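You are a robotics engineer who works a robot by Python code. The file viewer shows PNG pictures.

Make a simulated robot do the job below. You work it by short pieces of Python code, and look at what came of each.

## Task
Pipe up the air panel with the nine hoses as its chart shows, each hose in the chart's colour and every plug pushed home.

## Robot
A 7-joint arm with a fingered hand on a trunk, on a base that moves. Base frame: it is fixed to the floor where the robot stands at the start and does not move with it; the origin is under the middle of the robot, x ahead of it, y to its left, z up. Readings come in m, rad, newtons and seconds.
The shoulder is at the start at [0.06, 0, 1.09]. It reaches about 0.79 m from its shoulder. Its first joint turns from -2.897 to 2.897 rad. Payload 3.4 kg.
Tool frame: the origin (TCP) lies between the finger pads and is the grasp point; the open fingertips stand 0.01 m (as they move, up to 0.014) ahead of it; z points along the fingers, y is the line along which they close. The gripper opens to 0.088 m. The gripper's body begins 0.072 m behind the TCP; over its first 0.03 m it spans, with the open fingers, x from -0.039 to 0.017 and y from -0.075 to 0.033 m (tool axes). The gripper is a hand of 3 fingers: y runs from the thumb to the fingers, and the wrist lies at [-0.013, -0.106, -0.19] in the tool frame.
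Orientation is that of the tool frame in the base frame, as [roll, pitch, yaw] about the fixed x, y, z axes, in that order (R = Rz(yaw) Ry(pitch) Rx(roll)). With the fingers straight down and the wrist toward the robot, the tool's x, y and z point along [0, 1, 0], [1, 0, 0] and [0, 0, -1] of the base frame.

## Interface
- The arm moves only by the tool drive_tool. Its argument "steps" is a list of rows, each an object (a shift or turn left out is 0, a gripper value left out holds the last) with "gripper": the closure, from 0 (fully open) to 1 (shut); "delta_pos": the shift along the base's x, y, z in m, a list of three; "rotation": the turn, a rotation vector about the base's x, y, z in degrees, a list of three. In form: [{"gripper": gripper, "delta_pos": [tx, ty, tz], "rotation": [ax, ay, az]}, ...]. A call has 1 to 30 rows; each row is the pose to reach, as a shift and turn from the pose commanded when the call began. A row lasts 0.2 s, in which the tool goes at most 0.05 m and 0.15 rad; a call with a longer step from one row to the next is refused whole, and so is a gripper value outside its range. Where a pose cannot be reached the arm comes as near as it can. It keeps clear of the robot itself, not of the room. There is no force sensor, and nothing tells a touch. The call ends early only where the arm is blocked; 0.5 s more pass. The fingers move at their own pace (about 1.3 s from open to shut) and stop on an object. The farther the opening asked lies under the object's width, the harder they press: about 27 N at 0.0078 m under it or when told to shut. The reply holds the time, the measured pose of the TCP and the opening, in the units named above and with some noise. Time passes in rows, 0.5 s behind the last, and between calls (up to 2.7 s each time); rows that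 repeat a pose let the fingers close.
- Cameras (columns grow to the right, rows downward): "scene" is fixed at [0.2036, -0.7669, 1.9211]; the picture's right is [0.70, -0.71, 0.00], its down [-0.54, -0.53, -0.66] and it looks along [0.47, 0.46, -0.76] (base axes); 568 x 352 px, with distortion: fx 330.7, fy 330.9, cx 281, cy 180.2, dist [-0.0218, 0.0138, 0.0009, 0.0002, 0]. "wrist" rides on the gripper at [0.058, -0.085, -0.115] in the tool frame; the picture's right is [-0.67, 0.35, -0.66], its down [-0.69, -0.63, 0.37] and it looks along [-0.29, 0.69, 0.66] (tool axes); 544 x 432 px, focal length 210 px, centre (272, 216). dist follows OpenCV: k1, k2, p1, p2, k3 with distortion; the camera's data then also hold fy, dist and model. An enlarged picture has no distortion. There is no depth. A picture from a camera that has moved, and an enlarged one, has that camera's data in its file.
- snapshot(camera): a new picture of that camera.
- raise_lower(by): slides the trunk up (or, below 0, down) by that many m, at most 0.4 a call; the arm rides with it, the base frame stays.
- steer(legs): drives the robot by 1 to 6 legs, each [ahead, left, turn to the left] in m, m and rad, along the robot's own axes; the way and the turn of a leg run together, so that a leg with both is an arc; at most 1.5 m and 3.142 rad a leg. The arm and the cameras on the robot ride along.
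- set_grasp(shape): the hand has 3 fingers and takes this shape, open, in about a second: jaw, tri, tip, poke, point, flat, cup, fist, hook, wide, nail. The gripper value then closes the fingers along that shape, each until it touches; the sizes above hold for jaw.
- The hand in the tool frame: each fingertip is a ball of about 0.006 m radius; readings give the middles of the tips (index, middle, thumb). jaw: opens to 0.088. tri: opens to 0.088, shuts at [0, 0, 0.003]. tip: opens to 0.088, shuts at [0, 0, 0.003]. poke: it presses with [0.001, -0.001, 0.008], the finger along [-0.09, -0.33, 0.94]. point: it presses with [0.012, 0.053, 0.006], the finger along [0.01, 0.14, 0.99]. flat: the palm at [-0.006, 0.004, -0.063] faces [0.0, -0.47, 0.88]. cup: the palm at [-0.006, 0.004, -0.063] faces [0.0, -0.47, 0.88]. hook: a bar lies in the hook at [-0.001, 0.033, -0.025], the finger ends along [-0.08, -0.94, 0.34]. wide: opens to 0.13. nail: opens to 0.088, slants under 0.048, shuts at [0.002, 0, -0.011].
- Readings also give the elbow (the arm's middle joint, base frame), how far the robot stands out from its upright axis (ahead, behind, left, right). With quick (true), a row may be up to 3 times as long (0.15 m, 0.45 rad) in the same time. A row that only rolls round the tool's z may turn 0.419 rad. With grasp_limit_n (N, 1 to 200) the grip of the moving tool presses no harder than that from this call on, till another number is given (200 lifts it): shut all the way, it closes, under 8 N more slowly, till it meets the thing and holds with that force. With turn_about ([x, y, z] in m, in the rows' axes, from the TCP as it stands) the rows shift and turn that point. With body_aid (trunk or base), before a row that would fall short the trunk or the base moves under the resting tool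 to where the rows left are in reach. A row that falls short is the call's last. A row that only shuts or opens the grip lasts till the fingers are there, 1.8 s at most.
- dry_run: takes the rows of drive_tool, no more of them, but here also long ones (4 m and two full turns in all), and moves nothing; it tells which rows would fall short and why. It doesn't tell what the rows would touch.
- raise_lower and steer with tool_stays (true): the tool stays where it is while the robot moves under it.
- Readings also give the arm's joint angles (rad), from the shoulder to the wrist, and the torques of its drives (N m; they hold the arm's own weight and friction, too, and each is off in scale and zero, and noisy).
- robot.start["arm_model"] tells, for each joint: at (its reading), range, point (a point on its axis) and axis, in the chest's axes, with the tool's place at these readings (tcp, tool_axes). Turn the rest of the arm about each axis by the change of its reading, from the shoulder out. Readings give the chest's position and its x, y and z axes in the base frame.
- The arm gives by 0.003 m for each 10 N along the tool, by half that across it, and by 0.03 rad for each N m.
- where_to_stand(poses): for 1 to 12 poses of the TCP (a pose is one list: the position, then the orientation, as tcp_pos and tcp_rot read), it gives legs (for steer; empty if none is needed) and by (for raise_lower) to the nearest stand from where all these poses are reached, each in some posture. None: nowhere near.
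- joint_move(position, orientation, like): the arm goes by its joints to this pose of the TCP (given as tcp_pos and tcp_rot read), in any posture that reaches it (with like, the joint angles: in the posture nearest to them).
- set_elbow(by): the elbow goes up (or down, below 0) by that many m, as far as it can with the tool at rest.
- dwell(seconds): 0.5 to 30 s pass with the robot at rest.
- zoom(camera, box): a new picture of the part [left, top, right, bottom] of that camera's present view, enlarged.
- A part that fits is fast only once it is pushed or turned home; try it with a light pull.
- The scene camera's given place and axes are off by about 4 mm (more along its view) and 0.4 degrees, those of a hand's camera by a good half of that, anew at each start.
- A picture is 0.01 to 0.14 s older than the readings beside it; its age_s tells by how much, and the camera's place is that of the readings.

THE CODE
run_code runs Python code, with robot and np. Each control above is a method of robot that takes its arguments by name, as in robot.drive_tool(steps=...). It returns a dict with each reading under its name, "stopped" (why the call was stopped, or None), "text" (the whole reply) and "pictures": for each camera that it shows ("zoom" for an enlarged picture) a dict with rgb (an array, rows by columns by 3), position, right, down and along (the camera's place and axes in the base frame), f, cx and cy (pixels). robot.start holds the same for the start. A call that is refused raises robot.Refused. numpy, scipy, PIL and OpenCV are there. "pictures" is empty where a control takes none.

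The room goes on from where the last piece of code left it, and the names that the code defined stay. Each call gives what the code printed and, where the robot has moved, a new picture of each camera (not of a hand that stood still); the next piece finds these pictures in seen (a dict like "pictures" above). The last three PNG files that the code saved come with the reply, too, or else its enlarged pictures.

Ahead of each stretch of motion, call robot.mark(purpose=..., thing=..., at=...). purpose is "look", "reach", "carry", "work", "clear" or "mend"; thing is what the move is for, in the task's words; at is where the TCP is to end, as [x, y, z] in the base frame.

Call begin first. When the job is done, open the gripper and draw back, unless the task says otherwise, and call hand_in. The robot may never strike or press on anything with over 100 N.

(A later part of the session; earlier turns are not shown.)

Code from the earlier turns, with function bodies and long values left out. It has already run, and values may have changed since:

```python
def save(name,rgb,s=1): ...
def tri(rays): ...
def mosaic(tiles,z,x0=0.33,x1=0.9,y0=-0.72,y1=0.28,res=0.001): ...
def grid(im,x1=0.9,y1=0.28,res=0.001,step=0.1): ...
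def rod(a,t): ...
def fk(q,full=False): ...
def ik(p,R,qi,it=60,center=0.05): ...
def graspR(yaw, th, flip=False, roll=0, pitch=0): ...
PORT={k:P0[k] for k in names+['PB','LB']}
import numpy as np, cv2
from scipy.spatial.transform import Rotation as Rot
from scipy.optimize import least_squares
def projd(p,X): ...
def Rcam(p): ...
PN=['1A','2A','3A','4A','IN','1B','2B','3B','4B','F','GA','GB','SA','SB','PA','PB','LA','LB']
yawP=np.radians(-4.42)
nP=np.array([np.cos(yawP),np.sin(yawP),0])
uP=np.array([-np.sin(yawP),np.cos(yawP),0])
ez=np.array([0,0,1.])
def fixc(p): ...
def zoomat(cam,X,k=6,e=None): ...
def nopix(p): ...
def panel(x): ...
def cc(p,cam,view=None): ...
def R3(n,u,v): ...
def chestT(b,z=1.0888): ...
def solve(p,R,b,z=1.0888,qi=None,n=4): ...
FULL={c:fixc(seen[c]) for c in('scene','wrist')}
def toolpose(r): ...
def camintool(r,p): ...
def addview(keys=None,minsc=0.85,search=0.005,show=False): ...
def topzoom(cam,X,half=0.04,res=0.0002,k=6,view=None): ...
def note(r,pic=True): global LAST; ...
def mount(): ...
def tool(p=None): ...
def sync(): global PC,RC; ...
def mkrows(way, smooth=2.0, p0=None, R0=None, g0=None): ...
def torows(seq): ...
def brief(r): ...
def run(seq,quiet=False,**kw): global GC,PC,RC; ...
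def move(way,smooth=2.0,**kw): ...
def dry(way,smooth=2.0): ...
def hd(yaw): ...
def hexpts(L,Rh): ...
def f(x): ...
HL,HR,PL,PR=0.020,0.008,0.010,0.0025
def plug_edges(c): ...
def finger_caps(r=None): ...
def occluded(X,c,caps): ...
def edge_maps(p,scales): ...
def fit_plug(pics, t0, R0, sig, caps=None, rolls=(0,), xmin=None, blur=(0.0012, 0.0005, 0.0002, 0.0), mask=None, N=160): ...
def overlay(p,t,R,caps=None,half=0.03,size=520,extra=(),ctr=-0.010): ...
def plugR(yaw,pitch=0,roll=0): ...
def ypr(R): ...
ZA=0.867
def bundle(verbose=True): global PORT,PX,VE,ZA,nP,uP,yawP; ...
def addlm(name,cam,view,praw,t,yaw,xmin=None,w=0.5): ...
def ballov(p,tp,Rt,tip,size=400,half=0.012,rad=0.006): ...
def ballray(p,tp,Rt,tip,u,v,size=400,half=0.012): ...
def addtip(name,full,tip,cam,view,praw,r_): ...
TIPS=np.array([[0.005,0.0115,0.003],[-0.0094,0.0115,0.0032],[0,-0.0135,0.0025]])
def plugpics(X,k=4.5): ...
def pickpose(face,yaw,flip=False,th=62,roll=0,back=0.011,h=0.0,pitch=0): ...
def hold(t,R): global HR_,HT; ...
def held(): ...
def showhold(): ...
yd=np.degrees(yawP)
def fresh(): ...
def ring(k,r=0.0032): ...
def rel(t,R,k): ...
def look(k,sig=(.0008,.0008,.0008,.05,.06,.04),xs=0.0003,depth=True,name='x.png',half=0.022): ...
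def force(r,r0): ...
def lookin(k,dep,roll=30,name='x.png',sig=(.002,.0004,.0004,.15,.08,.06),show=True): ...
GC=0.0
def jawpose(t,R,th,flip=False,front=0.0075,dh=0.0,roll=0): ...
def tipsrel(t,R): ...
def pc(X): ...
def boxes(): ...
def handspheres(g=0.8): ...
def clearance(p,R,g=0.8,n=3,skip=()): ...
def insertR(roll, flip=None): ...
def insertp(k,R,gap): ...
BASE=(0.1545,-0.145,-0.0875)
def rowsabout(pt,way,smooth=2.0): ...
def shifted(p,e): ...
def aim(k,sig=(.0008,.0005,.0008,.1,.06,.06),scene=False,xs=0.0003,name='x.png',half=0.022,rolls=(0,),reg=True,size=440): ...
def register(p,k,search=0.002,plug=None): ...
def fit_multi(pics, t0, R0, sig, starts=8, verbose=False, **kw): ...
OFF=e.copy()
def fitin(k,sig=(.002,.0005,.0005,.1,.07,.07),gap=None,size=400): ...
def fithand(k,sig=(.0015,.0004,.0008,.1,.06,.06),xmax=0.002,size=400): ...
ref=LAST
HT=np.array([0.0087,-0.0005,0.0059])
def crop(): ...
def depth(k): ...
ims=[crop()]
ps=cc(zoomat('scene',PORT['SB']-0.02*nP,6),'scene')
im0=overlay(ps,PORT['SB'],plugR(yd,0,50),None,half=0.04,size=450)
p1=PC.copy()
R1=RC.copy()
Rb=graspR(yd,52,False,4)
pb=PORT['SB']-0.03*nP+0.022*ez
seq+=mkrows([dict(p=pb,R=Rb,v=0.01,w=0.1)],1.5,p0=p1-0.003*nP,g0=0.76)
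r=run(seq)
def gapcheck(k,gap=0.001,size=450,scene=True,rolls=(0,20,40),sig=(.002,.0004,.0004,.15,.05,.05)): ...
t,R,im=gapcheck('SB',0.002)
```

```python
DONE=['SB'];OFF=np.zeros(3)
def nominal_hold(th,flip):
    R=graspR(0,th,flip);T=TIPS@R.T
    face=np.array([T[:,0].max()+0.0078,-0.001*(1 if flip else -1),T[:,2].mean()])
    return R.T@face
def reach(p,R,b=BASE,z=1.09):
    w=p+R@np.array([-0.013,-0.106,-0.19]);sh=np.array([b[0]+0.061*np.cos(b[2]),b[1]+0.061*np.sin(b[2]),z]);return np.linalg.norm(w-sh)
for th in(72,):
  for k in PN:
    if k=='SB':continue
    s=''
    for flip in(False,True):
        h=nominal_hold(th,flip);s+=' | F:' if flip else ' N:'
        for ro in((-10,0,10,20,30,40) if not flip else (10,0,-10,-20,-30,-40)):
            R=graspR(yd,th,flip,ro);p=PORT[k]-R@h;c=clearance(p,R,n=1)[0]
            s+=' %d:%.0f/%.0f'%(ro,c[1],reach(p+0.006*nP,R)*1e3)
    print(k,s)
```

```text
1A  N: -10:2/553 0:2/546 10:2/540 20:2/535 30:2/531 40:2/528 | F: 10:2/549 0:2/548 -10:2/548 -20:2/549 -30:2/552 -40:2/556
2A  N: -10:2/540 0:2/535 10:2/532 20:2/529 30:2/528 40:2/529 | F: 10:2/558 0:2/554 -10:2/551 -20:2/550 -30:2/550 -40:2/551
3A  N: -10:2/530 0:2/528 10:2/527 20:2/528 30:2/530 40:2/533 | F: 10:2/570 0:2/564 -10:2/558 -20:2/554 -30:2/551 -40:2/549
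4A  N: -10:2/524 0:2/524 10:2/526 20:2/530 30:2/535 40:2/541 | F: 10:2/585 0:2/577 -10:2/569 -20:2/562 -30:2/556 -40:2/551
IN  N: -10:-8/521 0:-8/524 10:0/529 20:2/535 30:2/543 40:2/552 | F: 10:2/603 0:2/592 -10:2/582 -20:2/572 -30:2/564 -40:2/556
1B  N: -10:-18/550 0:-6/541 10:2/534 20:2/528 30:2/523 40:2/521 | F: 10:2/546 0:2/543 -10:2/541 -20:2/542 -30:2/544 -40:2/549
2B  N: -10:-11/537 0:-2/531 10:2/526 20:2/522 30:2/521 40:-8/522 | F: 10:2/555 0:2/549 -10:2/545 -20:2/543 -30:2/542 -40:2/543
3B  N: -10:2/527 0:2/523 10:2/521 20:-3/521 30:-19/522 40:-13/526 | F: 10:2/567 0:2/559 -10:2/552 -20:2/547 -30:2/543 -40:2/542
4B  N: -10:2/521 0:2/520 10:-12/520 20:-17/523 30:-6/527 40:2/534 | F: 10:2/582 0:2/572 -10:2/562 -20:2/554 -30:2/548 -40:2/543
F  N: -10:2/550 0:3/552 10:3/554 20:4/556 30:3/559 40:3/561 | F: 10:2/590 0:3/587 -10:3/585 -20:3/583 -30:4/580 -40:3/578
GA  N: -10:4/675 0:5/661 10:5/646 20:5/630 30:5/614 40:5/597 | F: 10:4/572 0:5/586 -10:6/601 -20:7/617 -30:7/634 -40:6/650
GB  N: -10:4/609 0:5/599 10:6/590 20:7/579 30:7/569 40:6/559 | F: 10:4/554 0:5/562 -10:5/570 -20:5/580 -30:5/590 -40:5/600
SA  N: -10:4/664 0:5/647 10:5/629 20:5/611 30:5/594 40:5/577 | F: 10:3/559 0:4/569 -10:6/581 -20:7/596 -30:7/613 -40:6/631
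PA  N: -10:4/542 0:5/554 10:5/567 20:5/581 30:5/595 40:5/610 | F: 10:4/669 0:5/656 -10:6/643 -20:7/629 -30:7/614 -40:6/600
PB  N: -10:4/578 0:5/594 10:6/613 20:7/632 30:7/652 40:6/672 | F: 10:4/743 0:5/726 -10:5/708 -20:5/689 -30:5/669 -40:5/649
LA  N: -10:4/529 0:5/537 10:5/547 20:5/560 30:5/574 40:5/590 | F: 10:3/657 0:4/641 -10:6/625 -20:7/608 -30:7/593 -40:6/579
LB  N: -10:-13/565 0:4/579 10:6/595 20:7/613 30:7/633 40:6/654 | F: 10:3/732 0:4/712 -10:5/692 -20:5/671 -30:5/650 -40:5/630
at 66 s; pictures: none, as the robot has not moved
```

```python
def bench(name='top.png',s=1.2,z=None):
    tl=[]
    for bx in(130,222,314):
        for by in(135,192,249,294):
            if (bx==314 and by in(135,294)) : continue
            tl.append(cc(fixc(robot.zoom(camera='scene',box=[bx,by,bx+95,by+58])['pictures']['zoom']),'scene'))
    im=grid(np.clip(mosaic(tl,z or ZA,x0=0.33,x1=0.87,y0=-0.68,y1=0.24)*1.25,0,255).astype(np.uint8),x1=0.87,y1=0.24);save(name,im,s)
def px2xy(u,v,s=1.2): return np.array([0.87-v/s/1000,0.24-u/s/1000])
fresh();bench()
```

```text
at 66 s; pictures: top.png
```

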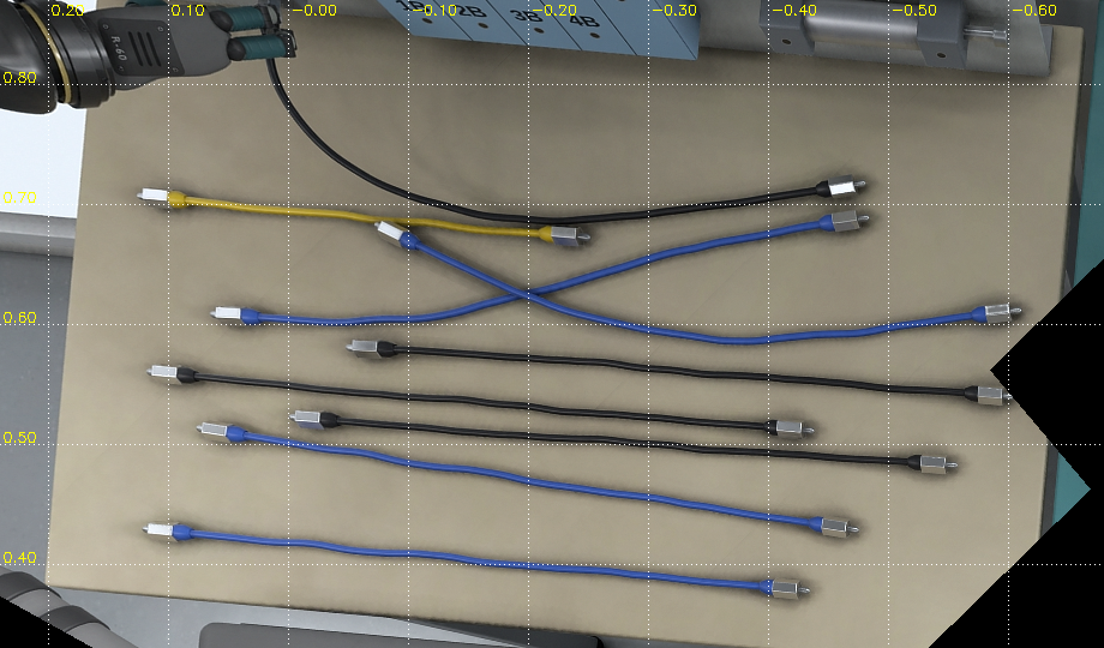

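```python
lib10=r'''
ZLOW=0.8663
def pickpose(face,yaw,flip,th=73,front=0.0078,side=0.0,zlow=None,pitch=0,roll=None):
    if roll is None: roll=2 if flip else -5
    R=graspR(yaw,th,flip,roll,pitch);B=plugR(yaw,pitch);T=TIPS@R.T@B
    off=np.array([-front-T[:,0].max(),side-(T[0,1]*0.6+T[1,1]*0.4+T[2,1])/2,-T[:,2].min()]);p=np.array(face)+B@off
    p[2]+=(ZLOW-ZA) if zlow is None else zlow
    return p,R
def locate(cam,xy,yaw,z=None,sig=(.003,.003,.0002,.1,.02,.12),rolls=(0,),k=None,caps=None,size=400,pitch=0,starts=4,half=0.03):
    c=np.r_[xy[:2],ZA if z is None else z];p=cc(zoomat(cam,c,k or (6 if cam=='scene' else 4.5)),cam);R0=plugR(yaw,pitch)
    t,R,sc=fit_multi([p],c+0.01*R0[:,0],R0,sig,starts=starts,caps=caps,N=200,rolls=np.radians(rolls))
    print(cam,'face',t,'ypr',ypr(R),'score %.2f'%sc)
    return t,R,overlay(p,t,R,caps,size=size,half=half)
def heading(R): return float(np.degrees(np.arctan2(R[1,0],R[0,0])))
def slerp(R0,R1,s): return (Rot.from_rotvec(s*Rot.from_matrix(R1@R0.T).as_rotvec())*Rot.from_matrix(R0)).as_matrix()
def checkpath(seq,skip=('bench',)):
    worst=None
    for i,(p,R,g) in enumerate(seq):
        c=clearance(p,R,g,1,skip)[0]
        if worst is None or c[1]<worst[1][1]:worst=(i,c)
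    s=seq if len(seq)<=30 else [seq[i] for i in np.linspace(0,len(seq)-1,30).round().astype(int)]
    txt=robot.dry_run(steps=torows(s))['text'].split('\nfingertips')[0];print(len(seq),'rows; least clearance',worst,txt)
    return worst[1][1]>0 and 'every row' in txt
def mark(purpose,thing,at): robot.mark(purpose=purpose,thing=thing,at=[round(float(x),4) for x in at])
'''
open('lib10.py','w').write(lib10);exec(lib10)
t,R,im=locate('scene',px2xy(843,187),-83,rolls=(0,30));save('x.png',im)
face,yaw=t,heading(R);pg,Rg=pickpose(face,yaw,True);sync()
pre=pg+0.04*ez
seq=mkrows([dict(p=PC-0.05*nP+0.025*ez,R=slerp(RC,Rg,0.1),v=0.03,g=0.7),dict(p=[0.70,-0.40,0.965],R=Rg),dict(p=pre,v=0.03)])
if checkpath(seq):
    mark('reach','first black hose, free plug',pg);r=run(seq)
    t,R,im2=locate('wrist',face-0.01*hd(yaw),yaw,sig=(.0015,.0015,.0002,.1,.02,.05),caps=finger_caps(),rolls=(ypr(R)[2],));save('x.png',np.hstack([im,im2]))
```

```text
scene face [ 0.7173 -0.4716  0.8676] ypr [-79.7   0.5  38.5] score 0.62
20 rows; least clearance (0, ('finger-hoseSB', 21.4)) would fall short: row 19, 20 (row 19: joint 1, 2 at its end (1 is at the shoulder); short by 0.005 m and 0.0 rad; another posture of the arm reaches the last pose; with body_aid the robot looks for a place from which the rows are in reach)
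at 66 s; pictures: scene, wrist, x.png
```

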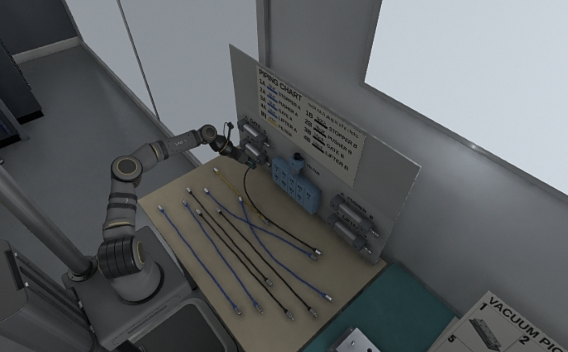

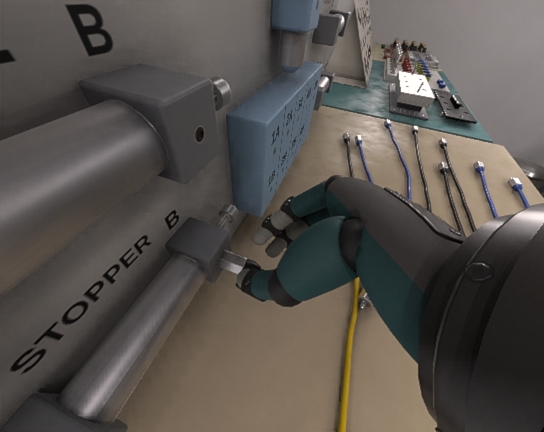

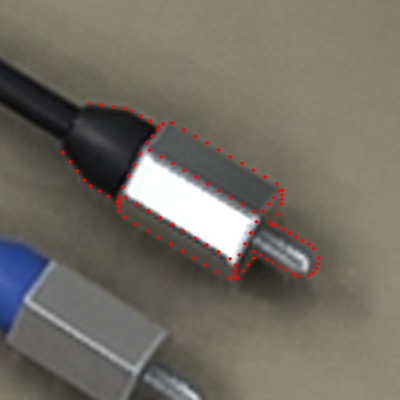

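```python
Rb_,tb_=chestT(BASE,1.09)
def fkw(q):
    p,R,ps_,ax=fk(q,True);return Rb_@p+tb_,Rb_@R,ps_@Rb_.T+tb_
def ikw(p,R,qi,center=0.05): return ik(Rb_.T@(p-tb_),Rb_.T@R,qi,center=center)
qn=np.array(LAST['joint angles']);print(fkw(qn)[0],tool()[0])
for A in([0.55,-0.22,1.04],[0.52,-0.2,1.08]):
    RA=slerp(RC,Rg,0.75);q=qn.copy()
    for p,R,g in mkrows([dict(p=PC-0.05*nP+0.025*ez,R=slerp(RC,Rg,0.1)),dict(p=A,R=RA)]): q,e=ikw(p,R,q,0.01)
    B=pg+[-0.05,0.03,0.12];qB,e=ikw(B,Rg,[0.4,0.9,-0.3,1.2,0,0.8,-0.3]);print('A',q.round(2),'B',qB.round(2),e)
    for s in np.linspace(0,1,7): p,R,ps_=fkw(q+(qB-q)*s);print('  ',p.round(3),R[:,2].round(2))
```

```text
[ 0.7947 -0.0427  0.9674] [ 0.7936 -0.0411  0.9662]
A [ 0.31 -0.45  0.21  2.56 -0.19  0.2   0.26] B [ 0.97  0.47  0.5   1.73  0.33  0.35 -1.22] 4.843240092732164e-17
   [ 0.552 -0.22   1.042] [ 0.17 -0.12 -0.98]
   [ 0.574 -0.246  1.04 ] [ 0.1  -0.18 -0.98]
   [ 0.597 -0.274  1.034] [ 0.05 -0.23 -0.97]
   [ 0.618 -0.305  1.025] [ 0.02 -0.25 -0.97]
   [ 0.638 -0.34   1.014] [ 0.02 -0.27 -0.96]
   [ 0.654 -0.379  1.002] [ 0.04 -0.28 -0.96]
   [ 0.665 -0.424  0.99 ] [ 0.09 -0.28 -0.96]
A [ 0.19 -0.68  0.15  2.56 -0.18  0.43  0.28] B [ 0.97  0.47  0.5   1.73  0.33  0.35 -1.22] 4.843240092732164e-17
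   [ 0.523 -0.2    1.087] [ 0.18 -0.12 -0.98]
   [ 0.551 -0.224  1.083] [ 0.1  -0.19 -0.98]
   [ 0.58  -0.252  1.073] [ 0.04 -0.24 -0.97]
   [ 0.609 -0.286  1.057] [ 0.01 -0.27 -0.96]
   [ 0.634 -0.325  1.037] [ 0.01 -0.28 -0.96]
   [ 0.653 -0.371  1.014] [ 0.04 -0.28 -0.96]
   [ 0.665 -0.424  0.99 ] [ 0.09 -0.28 -0.96]
at 66 s; pictures: none, as the robot has not moved
```

```python
def drytxt(seq):
    s=seq if len(seq)<=30 else [seq[i] for i in np.linspace(0,len(seq)-1,30).round().astype(int)]
    return robot.dry_run(steps=torows(s))['text'].split('\nfingertips')[0][:200]
Rtest=graspR(-80,73,True);ptest=np.array([0.62,-0.58,0.88])
for A in([0.65,-0.22,1.0],[0.6,-0.22,1.03],[0.6,-0.15,1.08],[0.56,-0.22,1.04],[0.56,-0.2,1.1],[0.56,-0.3,1.05]):
    way=[dict(p=PC-0.05*nP+0.025*ez,R=slerp(RC,Rg,0.1),v=0.03,g=0.7),dict(p=A,R=slerp(RC,Rg,0.7)),dict(p=pre+[-0.02,0.03,0.04],R=Rg),dict(p=pre,v=0.03)]
    print(A,drytxt(mkrows(way+[dict(p=pg)])),'|',drytxt(mkrows(way+[dict(p=ptest,R=Rtest)])))
```

```text
[0.65, -0.22, 1.0] would fall short: row 19, 20, 21 (row 19: joint 1, 2 at its end (1 is at the shoulder); short by 0.008 m and 0.0 rad; another posture of the arm reaches the last pose; with body_aid the robot looks fo | would fall short: row 19, 20, 21, 22, 23, 24 (row 19: joint 1, 2 at its end (1 is at the shoulder); short by 0.011 m and 0.0 rad; another posture of the arm reaches the last pose; with body_aid the ro
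[0.6, -0.22, 1.03] every row is in reach | every row is in reach
[0.6, -0.15, 1.08] every row is in reach | every row is in reach
[0.56, -0.22, 1.04] every row is in reach | every row is in reach
[0.56, -0.2, 1.1] every row is in reach | every row is in reach
[0.56, -0.3, 1.05] every row is in reach | every row is in reach
at 66 s; pictures: scene, wrist
```

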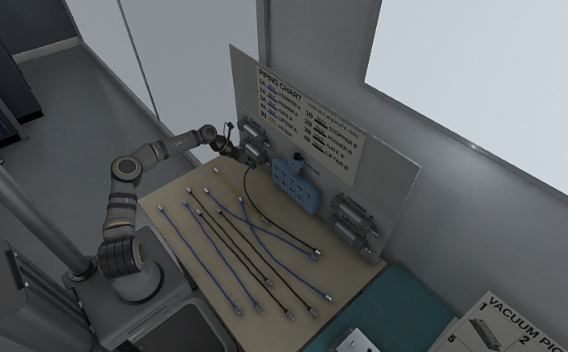

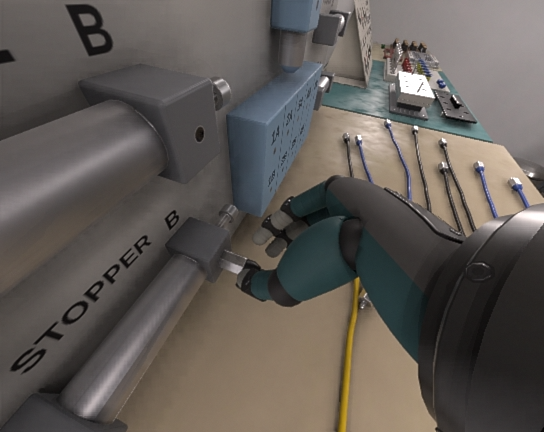

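```python
way=[dict(p=PC-0.05*nP+0.025*ez,R=slerp(RC,Rg,0.1),v=0.03,g=0.7),dict(p=[0.59,-0.22,1.035],R=slerp(RC,Rg,0.7)),dict(p=pre+[-0.02,0.03,0.04],R=Rg),dict(p=pre,v=0.03)]
seq=mkrows(way)
if checkpath(seq):
    mark('reach','first black hose, free plug',pg);r=run(seq)
    t,R,im2=locate('wrist',face-0.01*hd(yaw),yaw,sig=(.0015,.0015,.0002,.1,.02,.05),caps=finger_caps(),rolls=(38,),size=600,half=0.04);save('x.png',im2)
```

```text
21 rows; least clearance (0, ('finger-hoseSB', 21.4)) every row is in reach
t 72.0 stopped None tcp [0.7162, -0.454, 0.9116] open 0.0231 tips [[0.0054, 0.0188, 0.0038], [-0.0104, 0.0199, 0.0038], [0.0001, -0.0198, 0.0025]] 
 q [0.499, 0.775, -0.059, 1.44, 0.956, 0.4, -1.689] tau [-0.26, -13.23, -0.22, -4.55, 0.15, -0.25, 0.07] elbow [0.3872, -0.2663, 1.2539] trunk [-0.563, 0.027]
 off (mm, mrad) [2.1 0.5 1.7] [-5.4  2.7 -1.5]
wrist face [ 0.718  -0.4738  0.8676] ypr [-81.3  -0.2  38.6] score 0.65
at 72 s; pictures: scene, wrist, x.png
```

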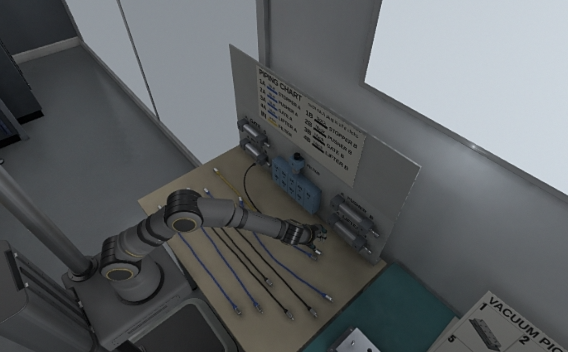

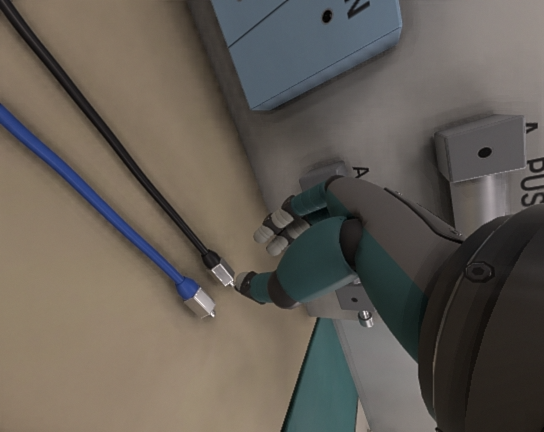

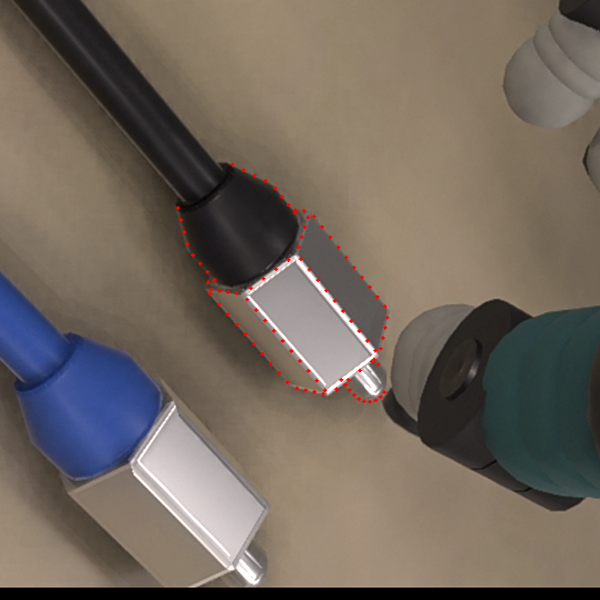

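```python
lib11=r'''
def tri2(camA,tA,camB,tB):
    rs=[(c,(t-c)/np.linalg.norm(t-c)) for c,t in((camA,tA),(camB,tB))];return tri(rs)
def campos(cam): return cc(FULL[cam],cam)['position']
def descend(face,yaw,flip,g=0.76,lim=9,**kw):
    pg,Rg=pickpose(face,yaw,flip,**kw);tp,Rt=tool();off=tp-PC;off[2]=np.clip(off[2]-0.001,-0.002,0.002);dR=Rt@RC.T
    p1=pg-off;R1=dR.T@Rg
    seq=mkrows([dict(p=p1+0.018*ez,R=R1,g=g,v=0.02,w=0.08),dict(p=p1,v=0.008)],1.3)
    return run(seq+[(p1,R1,1.0)],grasp_limit_n=lim)
def inhand(t,R,sig=(.0012,.0015,.0006,.3,.05,.1),scene=False,xs=-0.002,size=440,rolls=(0,20,40),starts=2):
    pw=cc(zoomat('wrist',t-0.006*R[:,0],5),'wrist');ps=cc(zoomat('scene',t,6),'scene');caps=finger_caps()
    t,R,sc=fit_multi([pw,ps] if scene else [pw],t,R,sig,starts=starts,caps=caps,xmin=[-1,xs],N=220,rolls=np.radians(rolls));print('score %.2f'%sc,t,ypr(R));hold(t,R);showhold()
    return t,R,np.hstack([overlay(pw,t,R,caps,size=size,half=0.025),overlay(ps,t,R,caps,size=size,half=0.03)])
'''
open('lib11.py','w').write(lib11);exec(lib11)
X,e=tri2(campos('scene'),face,campos('wrist'),t);print(X,e)
face=np.r_[(X[:2]+t[:2])/2,ZA];yaw=-81
r=descend(face,yaw,True,side=0.0028)
t0=face+0.0028*hd(yaw+90)+0.0005*ez;tipsrel(t0,plugR(yaw))
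t,R,im=inhand(t0,plugR(yaw,0,38));tipsrel(t,R);save('x.png',im)
```

```text
[ 0.7163 -0.4722  0.8699] [np.float64(5.262362380820391e-05), np.float64(5.2623623808138805e-05)]
t 74.2 stopped None tcp [0.7174, -0.4554, 0.8731] open 0.0084 tips [[0.0059, 0.0081, 0.0048], [-0.0102, 0.0096, 0.0042], [0.001, -0.0153, 0.0027]] 
 q [0.579, 0.862, 0.051, 1.433, 1.03, 0.305, -1.812] tau [0.5, -9.96, -0.53, -2.05, -0.19, 0.12, 0.01] elbow [0.3863, -0.2842, 1.2312] trunk [-0.563, 0.027]
 off (mm, mrad) [2.  1.5 3.6] [-0.8 -6.7  0. ]
tips on plug [[-23.0, 9.4, -1.0], [-7.8, 10.7, 4.3], [-18.9, -14.1, 1.4]]
score 0.66 [ 0.7196 -0.4728  0.8678] [-79.8   0.1  82.4]
in hand: face [-16.6  -1.7  10.5] tilt 73.0 side 1.1
tips on plug [[-23.0, 10.2, -0.7], [-7.8, 11.2, 4.7], [-19.4, -13.4, 1.7]]
at 74 s; pictures: scene, wrist, x.png
```

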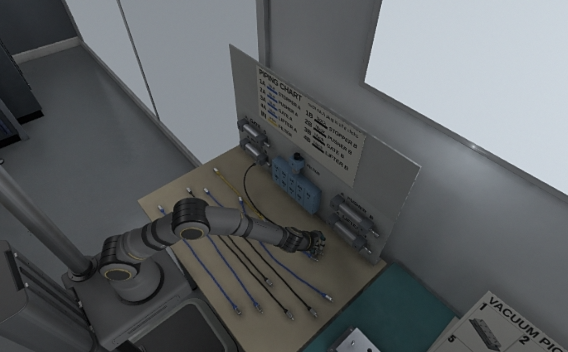

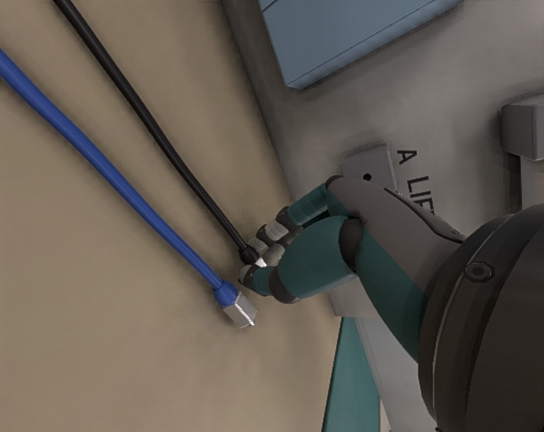

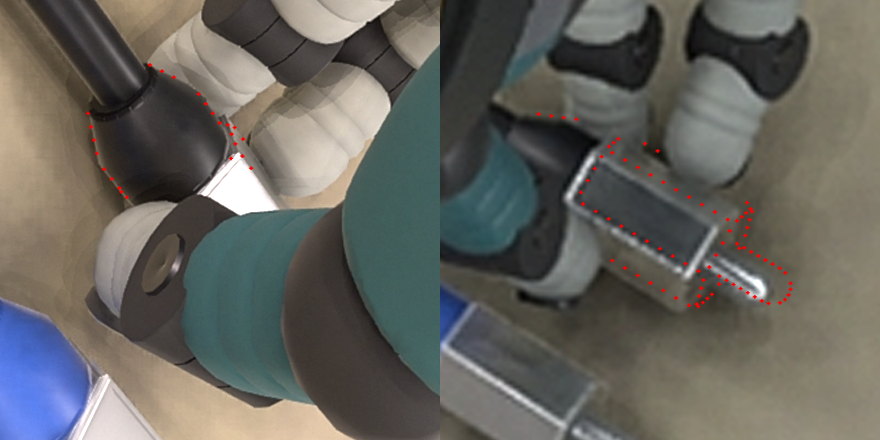

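```python
fresh();v=addview()
tb,Rb,i1=locate('wrist',[0.683,-0.464],-84,caps=finger_caps(),rolls=(0,30))
tb2,Rb2,i2=locate('scene',[0.683,-0.464],-84,rolls=(0,30))
print(tri2(campos('wrist'),tb,campos('scene'),tb2))
tp,Rt=tool();ims=[i1,i2]
ps=cc(zoomat('scene',t,6),'scene');ims+=[ballov(ps,tp,Rt,LAST['fingertips'][1],400,0.02)]
pw=cc(zoomat('wrist',PORT['LA'],5),'wrist');ims+=[overlay(pw,PORT['LA'],plugR(yd),[(pw['position'],0.05)],extra=[(ring('LA',0.0034),(0,255,0))],ctr=0,size=400,half=0.015)]
save('x.png',np.hstack(ims))
```

```text
view 7 LA(0.93 0.1 -0.3) -LB(0.09)
wrist face [ 0.687  -0.4755  0.8676] ypr [-82.    0.5  -0.8] score 0.57
scene face [ 0.6864 -0.4752  0.8676] ypr [-82.    0.7  -0.3] score 0.56
(array([ 0.6865, -0.4752,  0.8679]), [np.float64(0.0002370975310899768), np.float64(0.00023709753108963892)])
at 74 s; pictures: x.png
```

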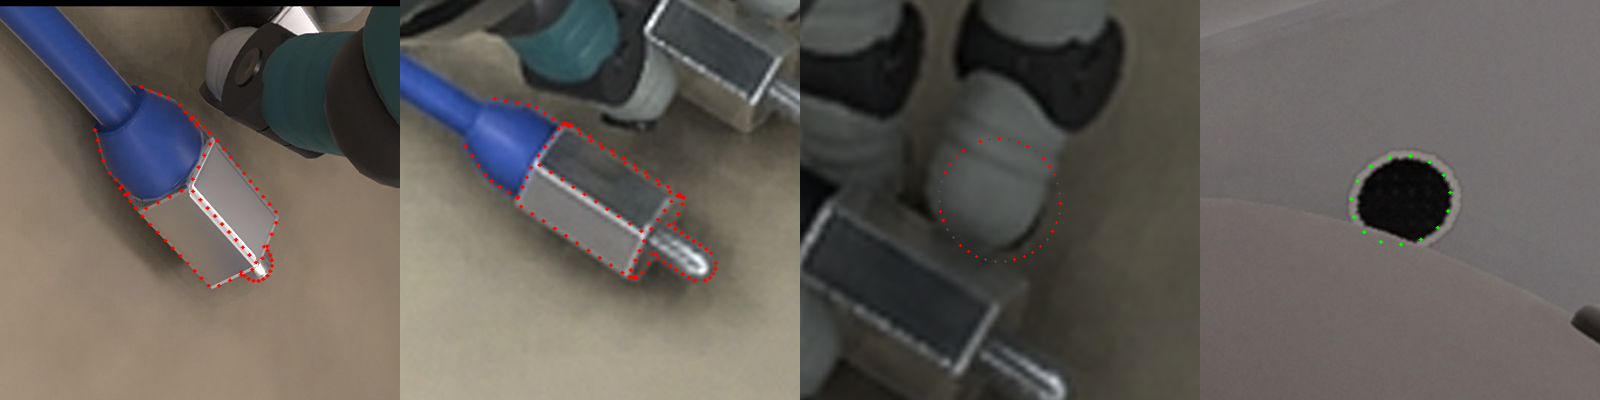

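```python
t,R,im0=inhand(t+np.array([-0.001,0.0015,0.002]),plugR(-80,0,25),sig=(.0012,.0012,.0012,.2,.06,.08),scene=True,xs=-0.0199,rolls=(0,20),size=400);tipsrel(t,R)
mark('carry','first black hose, plug for 1B',PORT['1B']-0.017*nP)
r=move([dict(p=PC+0.015*ez,v=0.007),dict(p=PC+[-0.005,0.02,0.045],v=0.02)],1.5,grasp_limit_n=20)
t,R=held();t,R,im1=inhand(t,R,sig=(.0012,.0012,.0012,.2,.1,.08),scene=True,xs=-0.0199,rolls=(0,-15,15),size=400);tipsrel(t,R)
save('x.png',np.hstack([im0,im1]))
```

```text
score 0.49 [ 0.7175 -0.4723  0.8688] [-81.4   1.   28.3]
in hand: face [-16.1  -3.6   9.2] tilt 72.2 side -0.5
tips on plug [[-22.4, 11.6, -2.0], [-7.3, 13.0, 3.6], [-18.2, -11.9, 0.4]]
t 76.0 stopped None tcp [0.7119, -0.4367, 0.916] open 0.0046 tips [[0.0056, 0.009, 0.0044], [-0.0101, 0.0089, 0.004], [-0.0002, -0.0115, 0.0027]] 
 q [0.501, 0.71, -0.017, 1.538, 0.97, 0.339, -1.691] tau [-0.3, -13.13, -0.04, -4.66, 0.14, -0.05, 0.07] elbow [0.3781, -0.2616, 1.2637] trunk [-0.563, 0.027]
 off (mm, mrad) [-0.2  0.2  1.6] [-3.3 -1.4 -1.9]
score 0.55 [ 0.7101 -0.4531  0.9138] [-85.5  -0.7  21.1]
in hand: face [-16.2  -3.5   7.2] tilt 74.0 side -4.5
tips on plug [[-22.7, 10.9, -2.9], [-7.7, 11.8, 1.9], [-16.0, -9.2, -0.5]]
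at 76 s; pictures: scene, wrist, x.png
```

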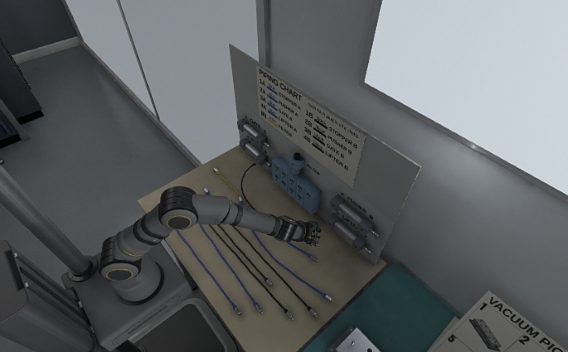

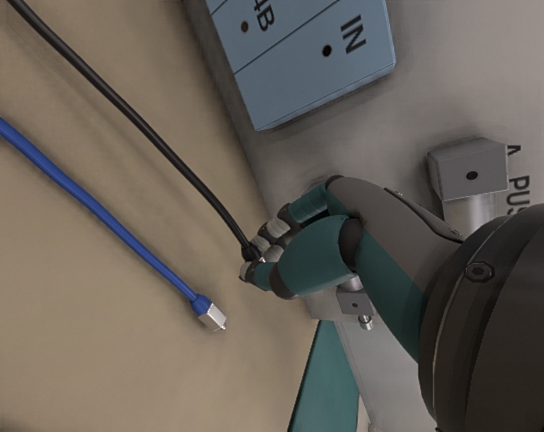

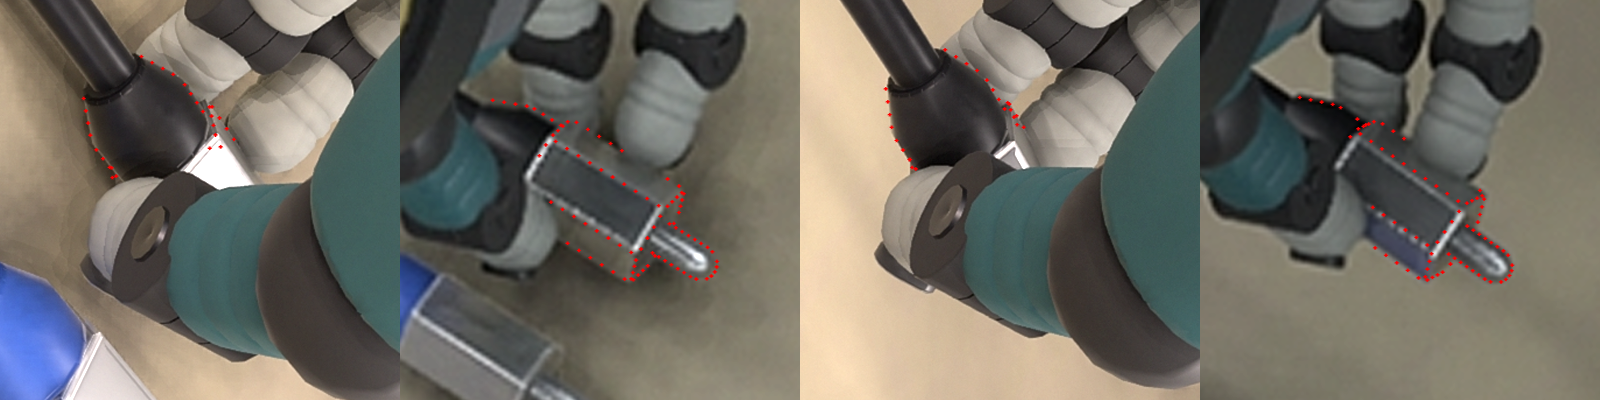

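```python
sync();Ri=insertR(-28);p_in=insertp('1B',Ri,0.018);print(clearance(insertp('1B',Ri,0),Ri),reach(insertp('1B',Ri,-0.006),Ri))
way=[dict(p=[0.70,-0.36,0.98],R=slerp(RC,Ri,0.3),v=0.035),dict(p=[0.72,-0.2,0.985],R=slerp(RC,Ri,0.8),v=0.035),dict(p=p_in-0.025*nP+0.008*ez,R=Ri,v=0.03),dict(p=p_in,v=0.012)]
seq=mkrows(way)
lib12=r'''
def aim(k,sig=(.0006,.0009,.0009,.15,.05,.08),scene=True,xs=0.0003,half=0.022,rolls=(0,),size=440,starts=3,regscene=True):
    global OFF
    t,R=held();mid=(t+PORT[k])/2;pw=cc(zoomat('wrist',(mid+t-0.02*R[:,0])/2,3.6),'wrist');ps=cc(zoomat('scene',mid,6),'scene');caps=finger_caps();e=np.zeros(3)
    if not occluded(PORT[k][None],pw['position'],caps)[0]:
        sc,e=register(pw,k,plug=(t,R));print('rim %.2f shift'%sc,(e*1e3).round(1),end=' ')
        if sc<0.45: e=np.zeros(3)
    else:
        es=[]
        for j in PN:
            d=PORT[j]-pw['position'];uv=projd(cc(FULL['wrist'],'wrist'),PORT[j])
            if j in DONE or j==k or np.linalg.norm(PORT[j]-PORT[k])>0.125 or d@pw['along']<0.03 or not(10<uv[0]<534 and 10<uv[1]<422) or occluded(PORT[j][None],pw['position'],caps)[0]: continue
            sc,ee=register(cc(zoomat('wrist',PORT[j],5),'wrist'),j)
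            if sc>0.6: es.append(ee);print(j,(ee*1e3).round(1),end=' ')
        if es: e=np.median(es,0)
    OFF=e;pw=shifted(pw,e);t=t+e;caps=[(o+e,r_) for o,r_ in caps];mk=lambda P:((P@R.T+t-PORT[k])@nP<-0.001)
    t,R,sc=fit_multi([pw,ps] if scene else [pw],t,R,sig,starts=starts,caps=caps,xmin=[-1,xs],N=220,mask=mk,rolls=np.radians(rolls));print('score %.2f roll %.0f'%(sc,ypr(R)[2]))
    hold(t-e,R);showhold();rel(t,R,k);ex=[(ring(k,0.0034),(0,255,0))]
    return t,R,np.hstack([overlay(pw,t,R,caps,extra=ex,ctr=-0.012 if HR_[0,0]<0 else 0.0,half=half*1.2,size=size),overlay(ps,t,R,caps,half=half,ctr=0.004,extra=ex,size=size)])
'''
open('lib12.py','w').write(lib12);exec(lib12)
if checkpath(seq):
    r=run(seq);t,R,im=aim('1B',size=560);save('x.png',im)
```

```text
[('palm-valve', 3.6), ('finger-valve', 4.2), ('thumb-valve', 10.2)] 0.5585264722888126
16 rows; least clearance (15, ('palm-valve', 20.9)) every row is in reach
t 79.7 stopped None tcp [0.78, -0.1493, 0.9316] open 0.0045 tips [[0.0063, 0.0088, 0.0039], [-0.011, 0.0089, 0.0026], [-0.0002, -0.0106, 0.0039]] 
 q [-0.07, 0.93, 0.019, 0.981, 0.178, 1.049, -1.782] tau [0.1, -13.63, 0.21, -5.03, 0.15, -0.21, -0.04] elbow [0.4435, -0.1574, 1.2165] trunk [-0.563, 0.027]
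 off (mm, mrad) [ 2.  -0.4 -1.7] [-1.4  2.1 -0.3]
2A [0.3 1.1 0. ] 2B [-0.1  1.3 -0.4] 3B [-0.1  0.7 -0.4] score 0.67 roll -6
in hand: face [-16.   -2.    6.4] tilt 72.8 side -0.0
tip to 1B: in -6.7 left 3.1 up -2.7 | axis left 3.4 up -3.2 deg
at 80 s; pictures: scene, wrist, x.png
```

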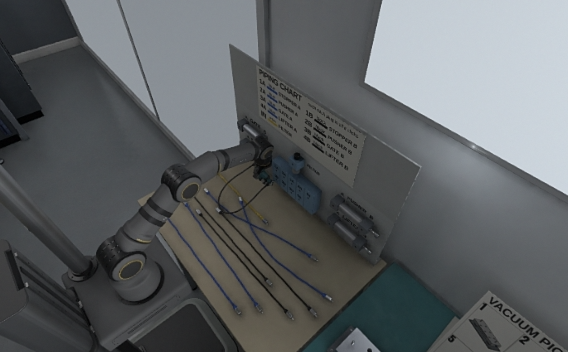

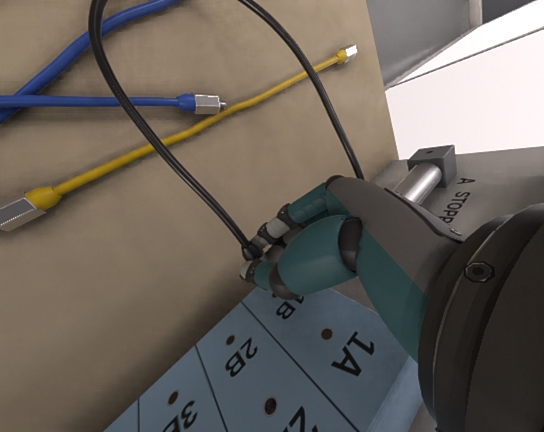

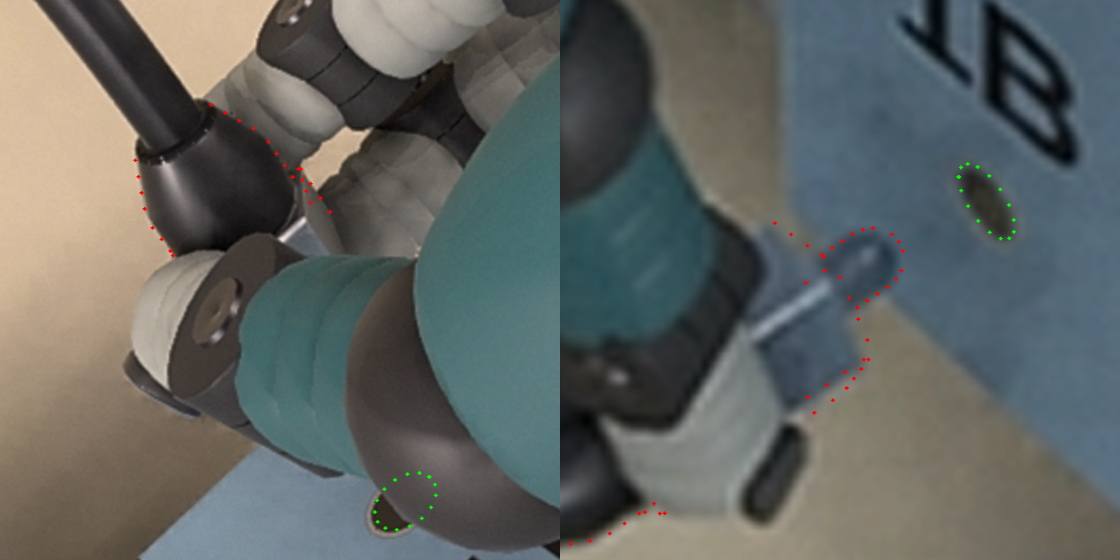

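```python
fresh();t,R,im=aim('1B',size=400);print((tool()[0]-PC)*1e3)
def enter(k,roll,dep=0.003,keepR=0.0):
    global REF
    REF=LAST;tp,Rt=tool();Ri=slerp(insertR(roll),Rt,keepR);tipT=HT+HR_[:,0]*PL;H=PORT[k]-OFF
    dR=Rt@RC.T;R1=dR.T@Ri;off=(tp+Rt@tipT)-(PC+RC@tipT)
    # the arm lags by about 1 mm in the way it moves
    mv=H-(tp+Rt@tipT);mv-=nP*(mv@nP);lead=np.clip(mv*0.5,-0.0006,0.0006)
    seq=rowsabout(tipT,[dict(p=H-off+lead-0.003*nP,R=R1,v=0.004,w=0.06),dict(p=H-off+lead+dep*nP,v=0.003)],1)
    return run(seq+[seq[-1]])
mark('work','first black hose, plug into 1B',insertp('1B',Ri,0))
r=enter('1B',-28,0.002)
print('force',force(r,REF));t,R,im2=aim('1B',size=400,xs=-0.001);save('x.png',np.hstack([im,im2]))
```

```text
2A [0.3 1.1 0. ] 2B [-0.1  1.3 -0.4] 3B [-0.1  0.7 -0.4] score 0.67 roll -6
in hand: face [-16.   -1.9   6.4] tilt 72.4 side 0.6
tip to 1B: in -6.8 left 3.2 up -2.9 | axis left 3.7 up -3.9 deg
[ 1.9586 -0.406  -1.7148]
t 81.2 stopped None tcp [0.7879, -0.1518, 0.9337] open 0.0048 tips [[0.0044, 0.0088, 0.0036], [-0.0101, 0.0085, 0.0029], [0.0011, -0.0107, 0.0039]] 
 q [-0.079, 0.894, 0.005, 1.045, 0.182, 0.942, -1.737] tau [0.57, -13.84, 0.14, -5.59, 0.1, -0.35, -0.04] elbow [0.4379, -0.152, 1.2244] trunk [-0.563, 0.027]
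 off (mm, mrad) [-0.1  1.9  0.6] [-2.5  1.8  3.3]
force [ 0.6 -0.4  0.5]
2A [-0.4 -0.6 -0.5] 2B [-0.5 -0.7 -0.3] 3B [-0.5 -0.5 -0.2] score 0.43 roll 6
in hand: face [-16.5  -1.8   7. ] tilt 73.7 side -1.8
tip to 1B: in 0.1 left -0.5 up 3.0 | axis left -1.3 up 2.4 deg
at 81 s; pictures: scene, wrist, x.png
```

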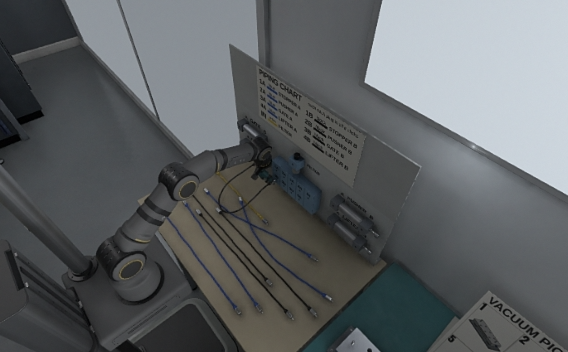

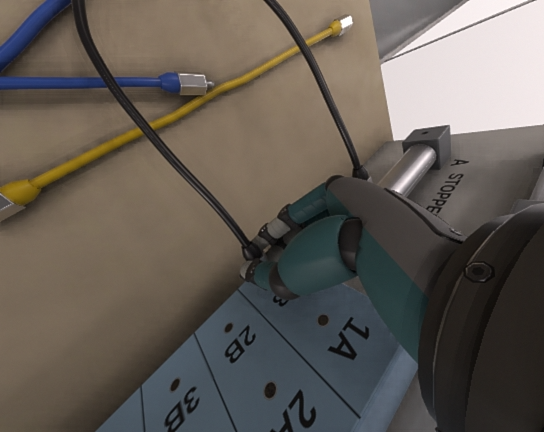

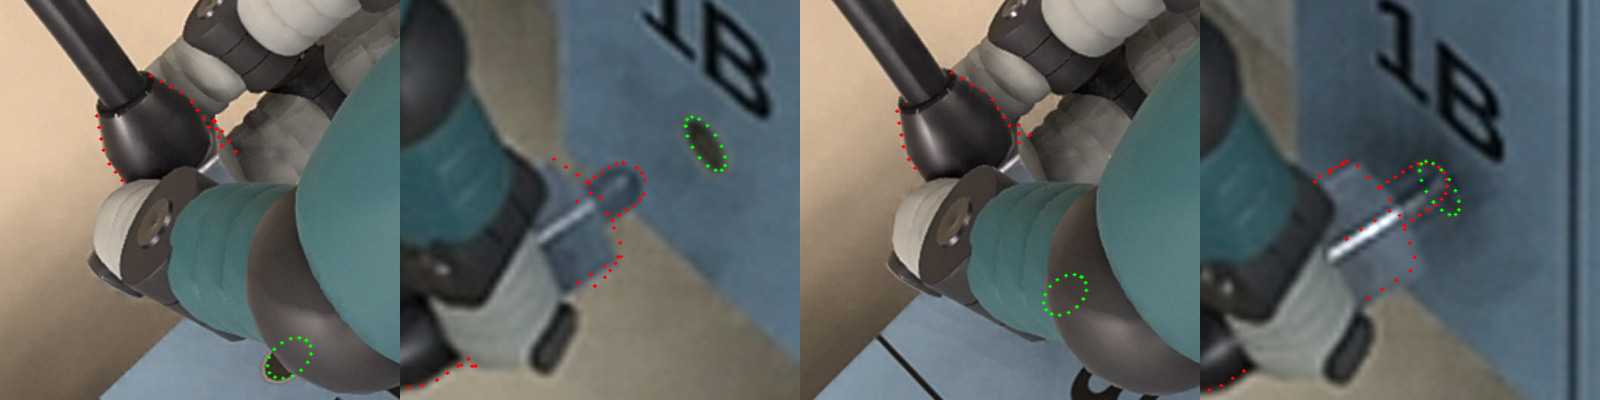

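```python
def enh(p,X,half=0.014,size=560,marks=()):
    uv=projd(p,X);k=size/2/(half*p['f']/((X-p['position'])@p['along']))
    M=np.array([[k,0,size/2-k*uv[0]],[0,k,size/2-k*uv[1]]]);im=cv2.warpAffine(np.ascontiguousarray(p['rgb']),M,(size,size),flags=cv2.INTER_CUBIC).astype(np.float32)
    lo,hi=np.percentile(im,[0.5,96]);im=(np.clip((im-lo)/(hi-lo),0,1)**0.8*255).astype(np.uint8)
    for Y,col in marks:
        for q in np.atleast_2d(projd(p,Y))@M[:,:2].T+M[:,2]: cv2.circle(im,(int(q[0]*16),int(q[1]*16)),20,col,-1,cv2.LINE_AA,4)
    return im
def edgepts(p,t,R,xmin=-0.004):
    P,T=plug_edges(R.T@(p['position']-t));P=P[P[:,0]>xmin];return P@R.T+t
ps=cc(zoomat('scene',PORT['1B'],6),'scene');X=PORT['1B']-0.005*nP
save('x.png',np.hstack([enh(ps,X),enh(ps,X,marks=[(ring('1B',0.0034),(0,255,0)),(edgepts(ps,t,R),(255,0,0))])]))
```

```text
at 81 s; pictures: x.png
```

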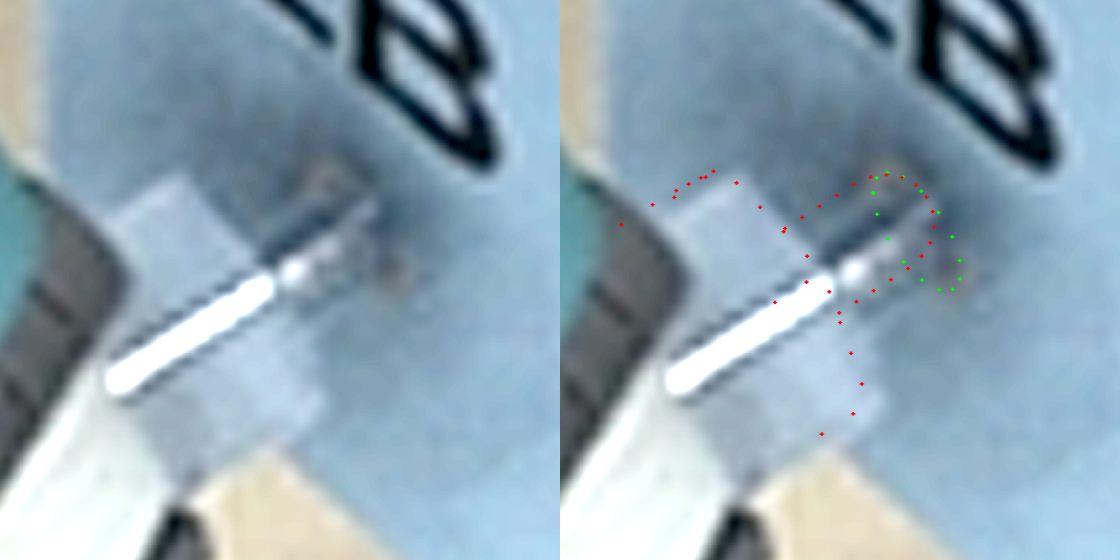

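```python
lib13=r'''
def regcam(plug=None,verbose=True,maxd=0.33):
    # full pose correction of the wrist camera from the ports in view; returns e (camera axes)
    c=cc(FULL['wrist'],'wrist');caps=finger_caps();ob=[];tp,Rt=tool()
    big=[(tp+Rt@s[1],s[2]) for s in handspheres(GC) if s[0] in('palm','flange','thumb','finger')]
    for j in sorted(PN,key=lambda j:np.linalg.norm(PORT[j]-c['position'])):
        d=PORT[j]-c['position'];L=np.linalg.norm(d);uv=projd(c,PORT[j])
        if j in DONE or L>maxd or d@c['along']<0.025 or d@nP/L<0.06 or not(12<uv[0]<532 and 12<uv[1]<420) or occluded(PORT[j][None],c['position'],caps+big)[0]: continue
        p=cc(zoomat('wrist',PORT[j],6 if L>0.12 else 3.5),'wrist');sc,e=register(p,j,search=0.003,plug=plug)
        if sc>0.55: ob.append((j,sc,e,d/L,L))
        if len(ob)>=7:break
    R=Rcam(c)
    def f(x):
        r=[x/np.array([.002]*3+[.0009]*3)]
        for j,sc,e,d,L in ob:
            m=R@x[3:]+np.cross(R@x[:3],d*L);m=m-d*(m@d);r.append((m-e)/0.00015)
        return np.concatenate(r)
    x=least_squares(f,np.zeros(6),loss='soft_l1',x_scale=0.001).x
    e=R@x[3:]+np.cross(R@x[:3],tp-c['position'])
    if verbose: print('reg',[(o[0],round(o[1],2)) for o in ob],'res %.1f'%(np.abs(f(x)[6:]).max()*0.15 if ob else 0),'hand shift (in,left,up)',(np.array([e@nP,e@uP,e[2]])*1e3).round(1))
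    return e
'''
open('lib13.py','w').write(lib13);exec(lib13)
e=regcam();tp,Rt=tool()
for ht,tilt,side in(([-0.016,-0.0019,0.0064],72.4,0.6),([-0.0165,-0.0018,0.007],73.7,-1.8)):
    a=np.array([-np.sin(np.radians(tilt)),np.sin(np.radians(side)),np.cos(np.radians(tilt))]);B=np.c_[Rt@a,ez,ez];rel(tp+e+Rt@np.array(ht),B,'1B')
```

```text
reg [('2A', 0.95), ('2B', 0.96), ('3B', 0.96), ('SA', 0.96)] res 0.0 hand shift (in,left,up) [ 0.1 -0.8 -0.8]
tip to 1B: in -0.1 left -0.3 up 2.4 | axis left 0.2 up 0.0 deg
tip to 1B: in 0.6 left -0.6 up 2.4 | axis left -1.3 up 2.3 deg
at 81 s; pictures: 453_zoom.png, 454_zoom.png, 455_zoom.png
```

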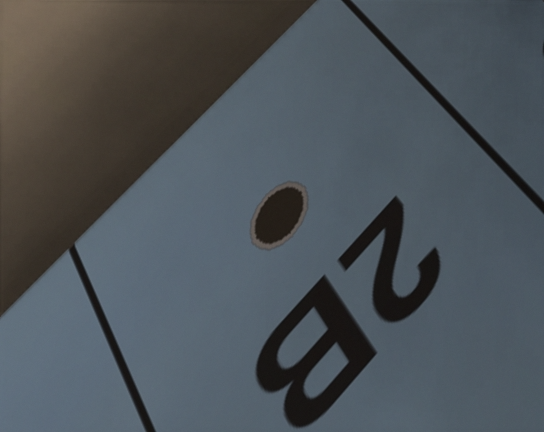

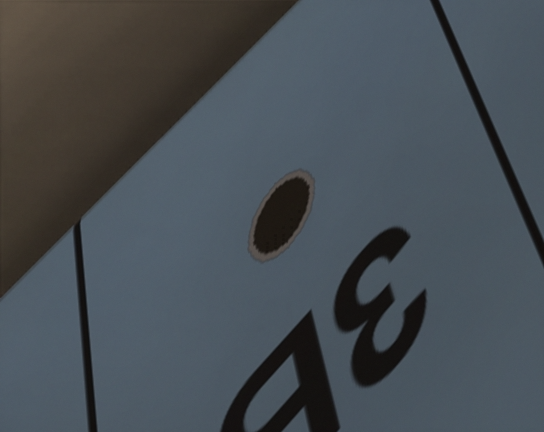

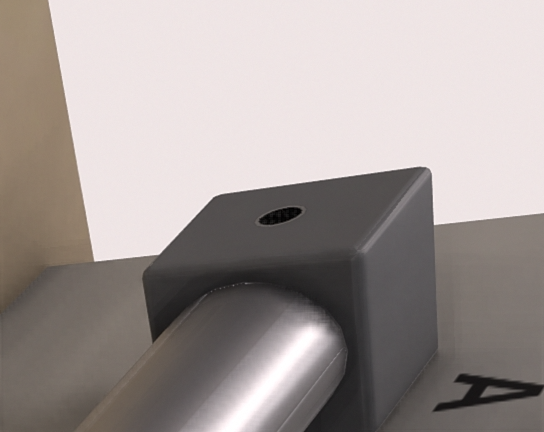

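```python
OFF=e;HT=np.array([-0.0165,-0.002,0.007]);REF=LAST
r=move([dict(p=PC+0.001*nP-0.0012*ez+0.0003*uP,v=0.002),dict(p=PC+0.0055*nP-0.0012*ez+0.0003*uP,v=0.002)],1,grasp_limit_n=24)
OFF=regcam();print('force',force(r,REF),'depth if no slip %.1f'%depth('1B'))
def sceneview(k,size=420,gap=None):
    ps=cc(zoomat('scene',PORT[k],6),'scene');X=PORT[k]-0.005*nP;t,R=held();t=t+OFF
    if gap is not None: t=PORT[k]-gap*nP;R=plugR(yd,0,ypr(R)[2])
    return enh(ps,X,size=size,marks=[(ring(k,0.0034),(0,255,0)),(edgepts(ps,t,R),(255,0,0))])
def wristview(size=420):
    t,R=held();return overlay(cc(zoomat('wrist',t-0.01*R[:,0],5),'wrist'),t,R,finger_caps(),size=size,half=0.024,ctr=-0.014 if HR_[0,0]<0 else -0.004)
save('x.png',np.hstack([wristview(),sceneview('1B')]))
```

```text
t 82.6 stopped None tcp [0.7923, -0.151, 0.9322] open 0.0042 tips [[0.0071, 0.0072, 0.0038], [-0.0058, 0.0074, 0.0031], [0.0011, -0.0107, 0.0039]] 
 q [-0.08, 0.925, 0.005, 1.0, 0.178, 0.958, -1.731] tau [-0.05, -13.99, 0.38, -6.22, 0.17, -0.94, -0.12] elbow [0.4429, -0.1523, 1.2178] trunk [-0.563, 0.027]
 off (mm, mrad) [-0.1  3.2 -1.3] [-1.9 -0.1  2.4]
reg [('2A', 0.98), ('2B', 0.98), ('3B', 0.99), ('SA', 0.96)] res 0.1 hand shift (in,left,up) [-0.7 -1.9  0.6]
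force [ 2.9  1.  -0.6] depth if no slip 5.2
at 83 s; pictures: scene, wrist, x.png
```

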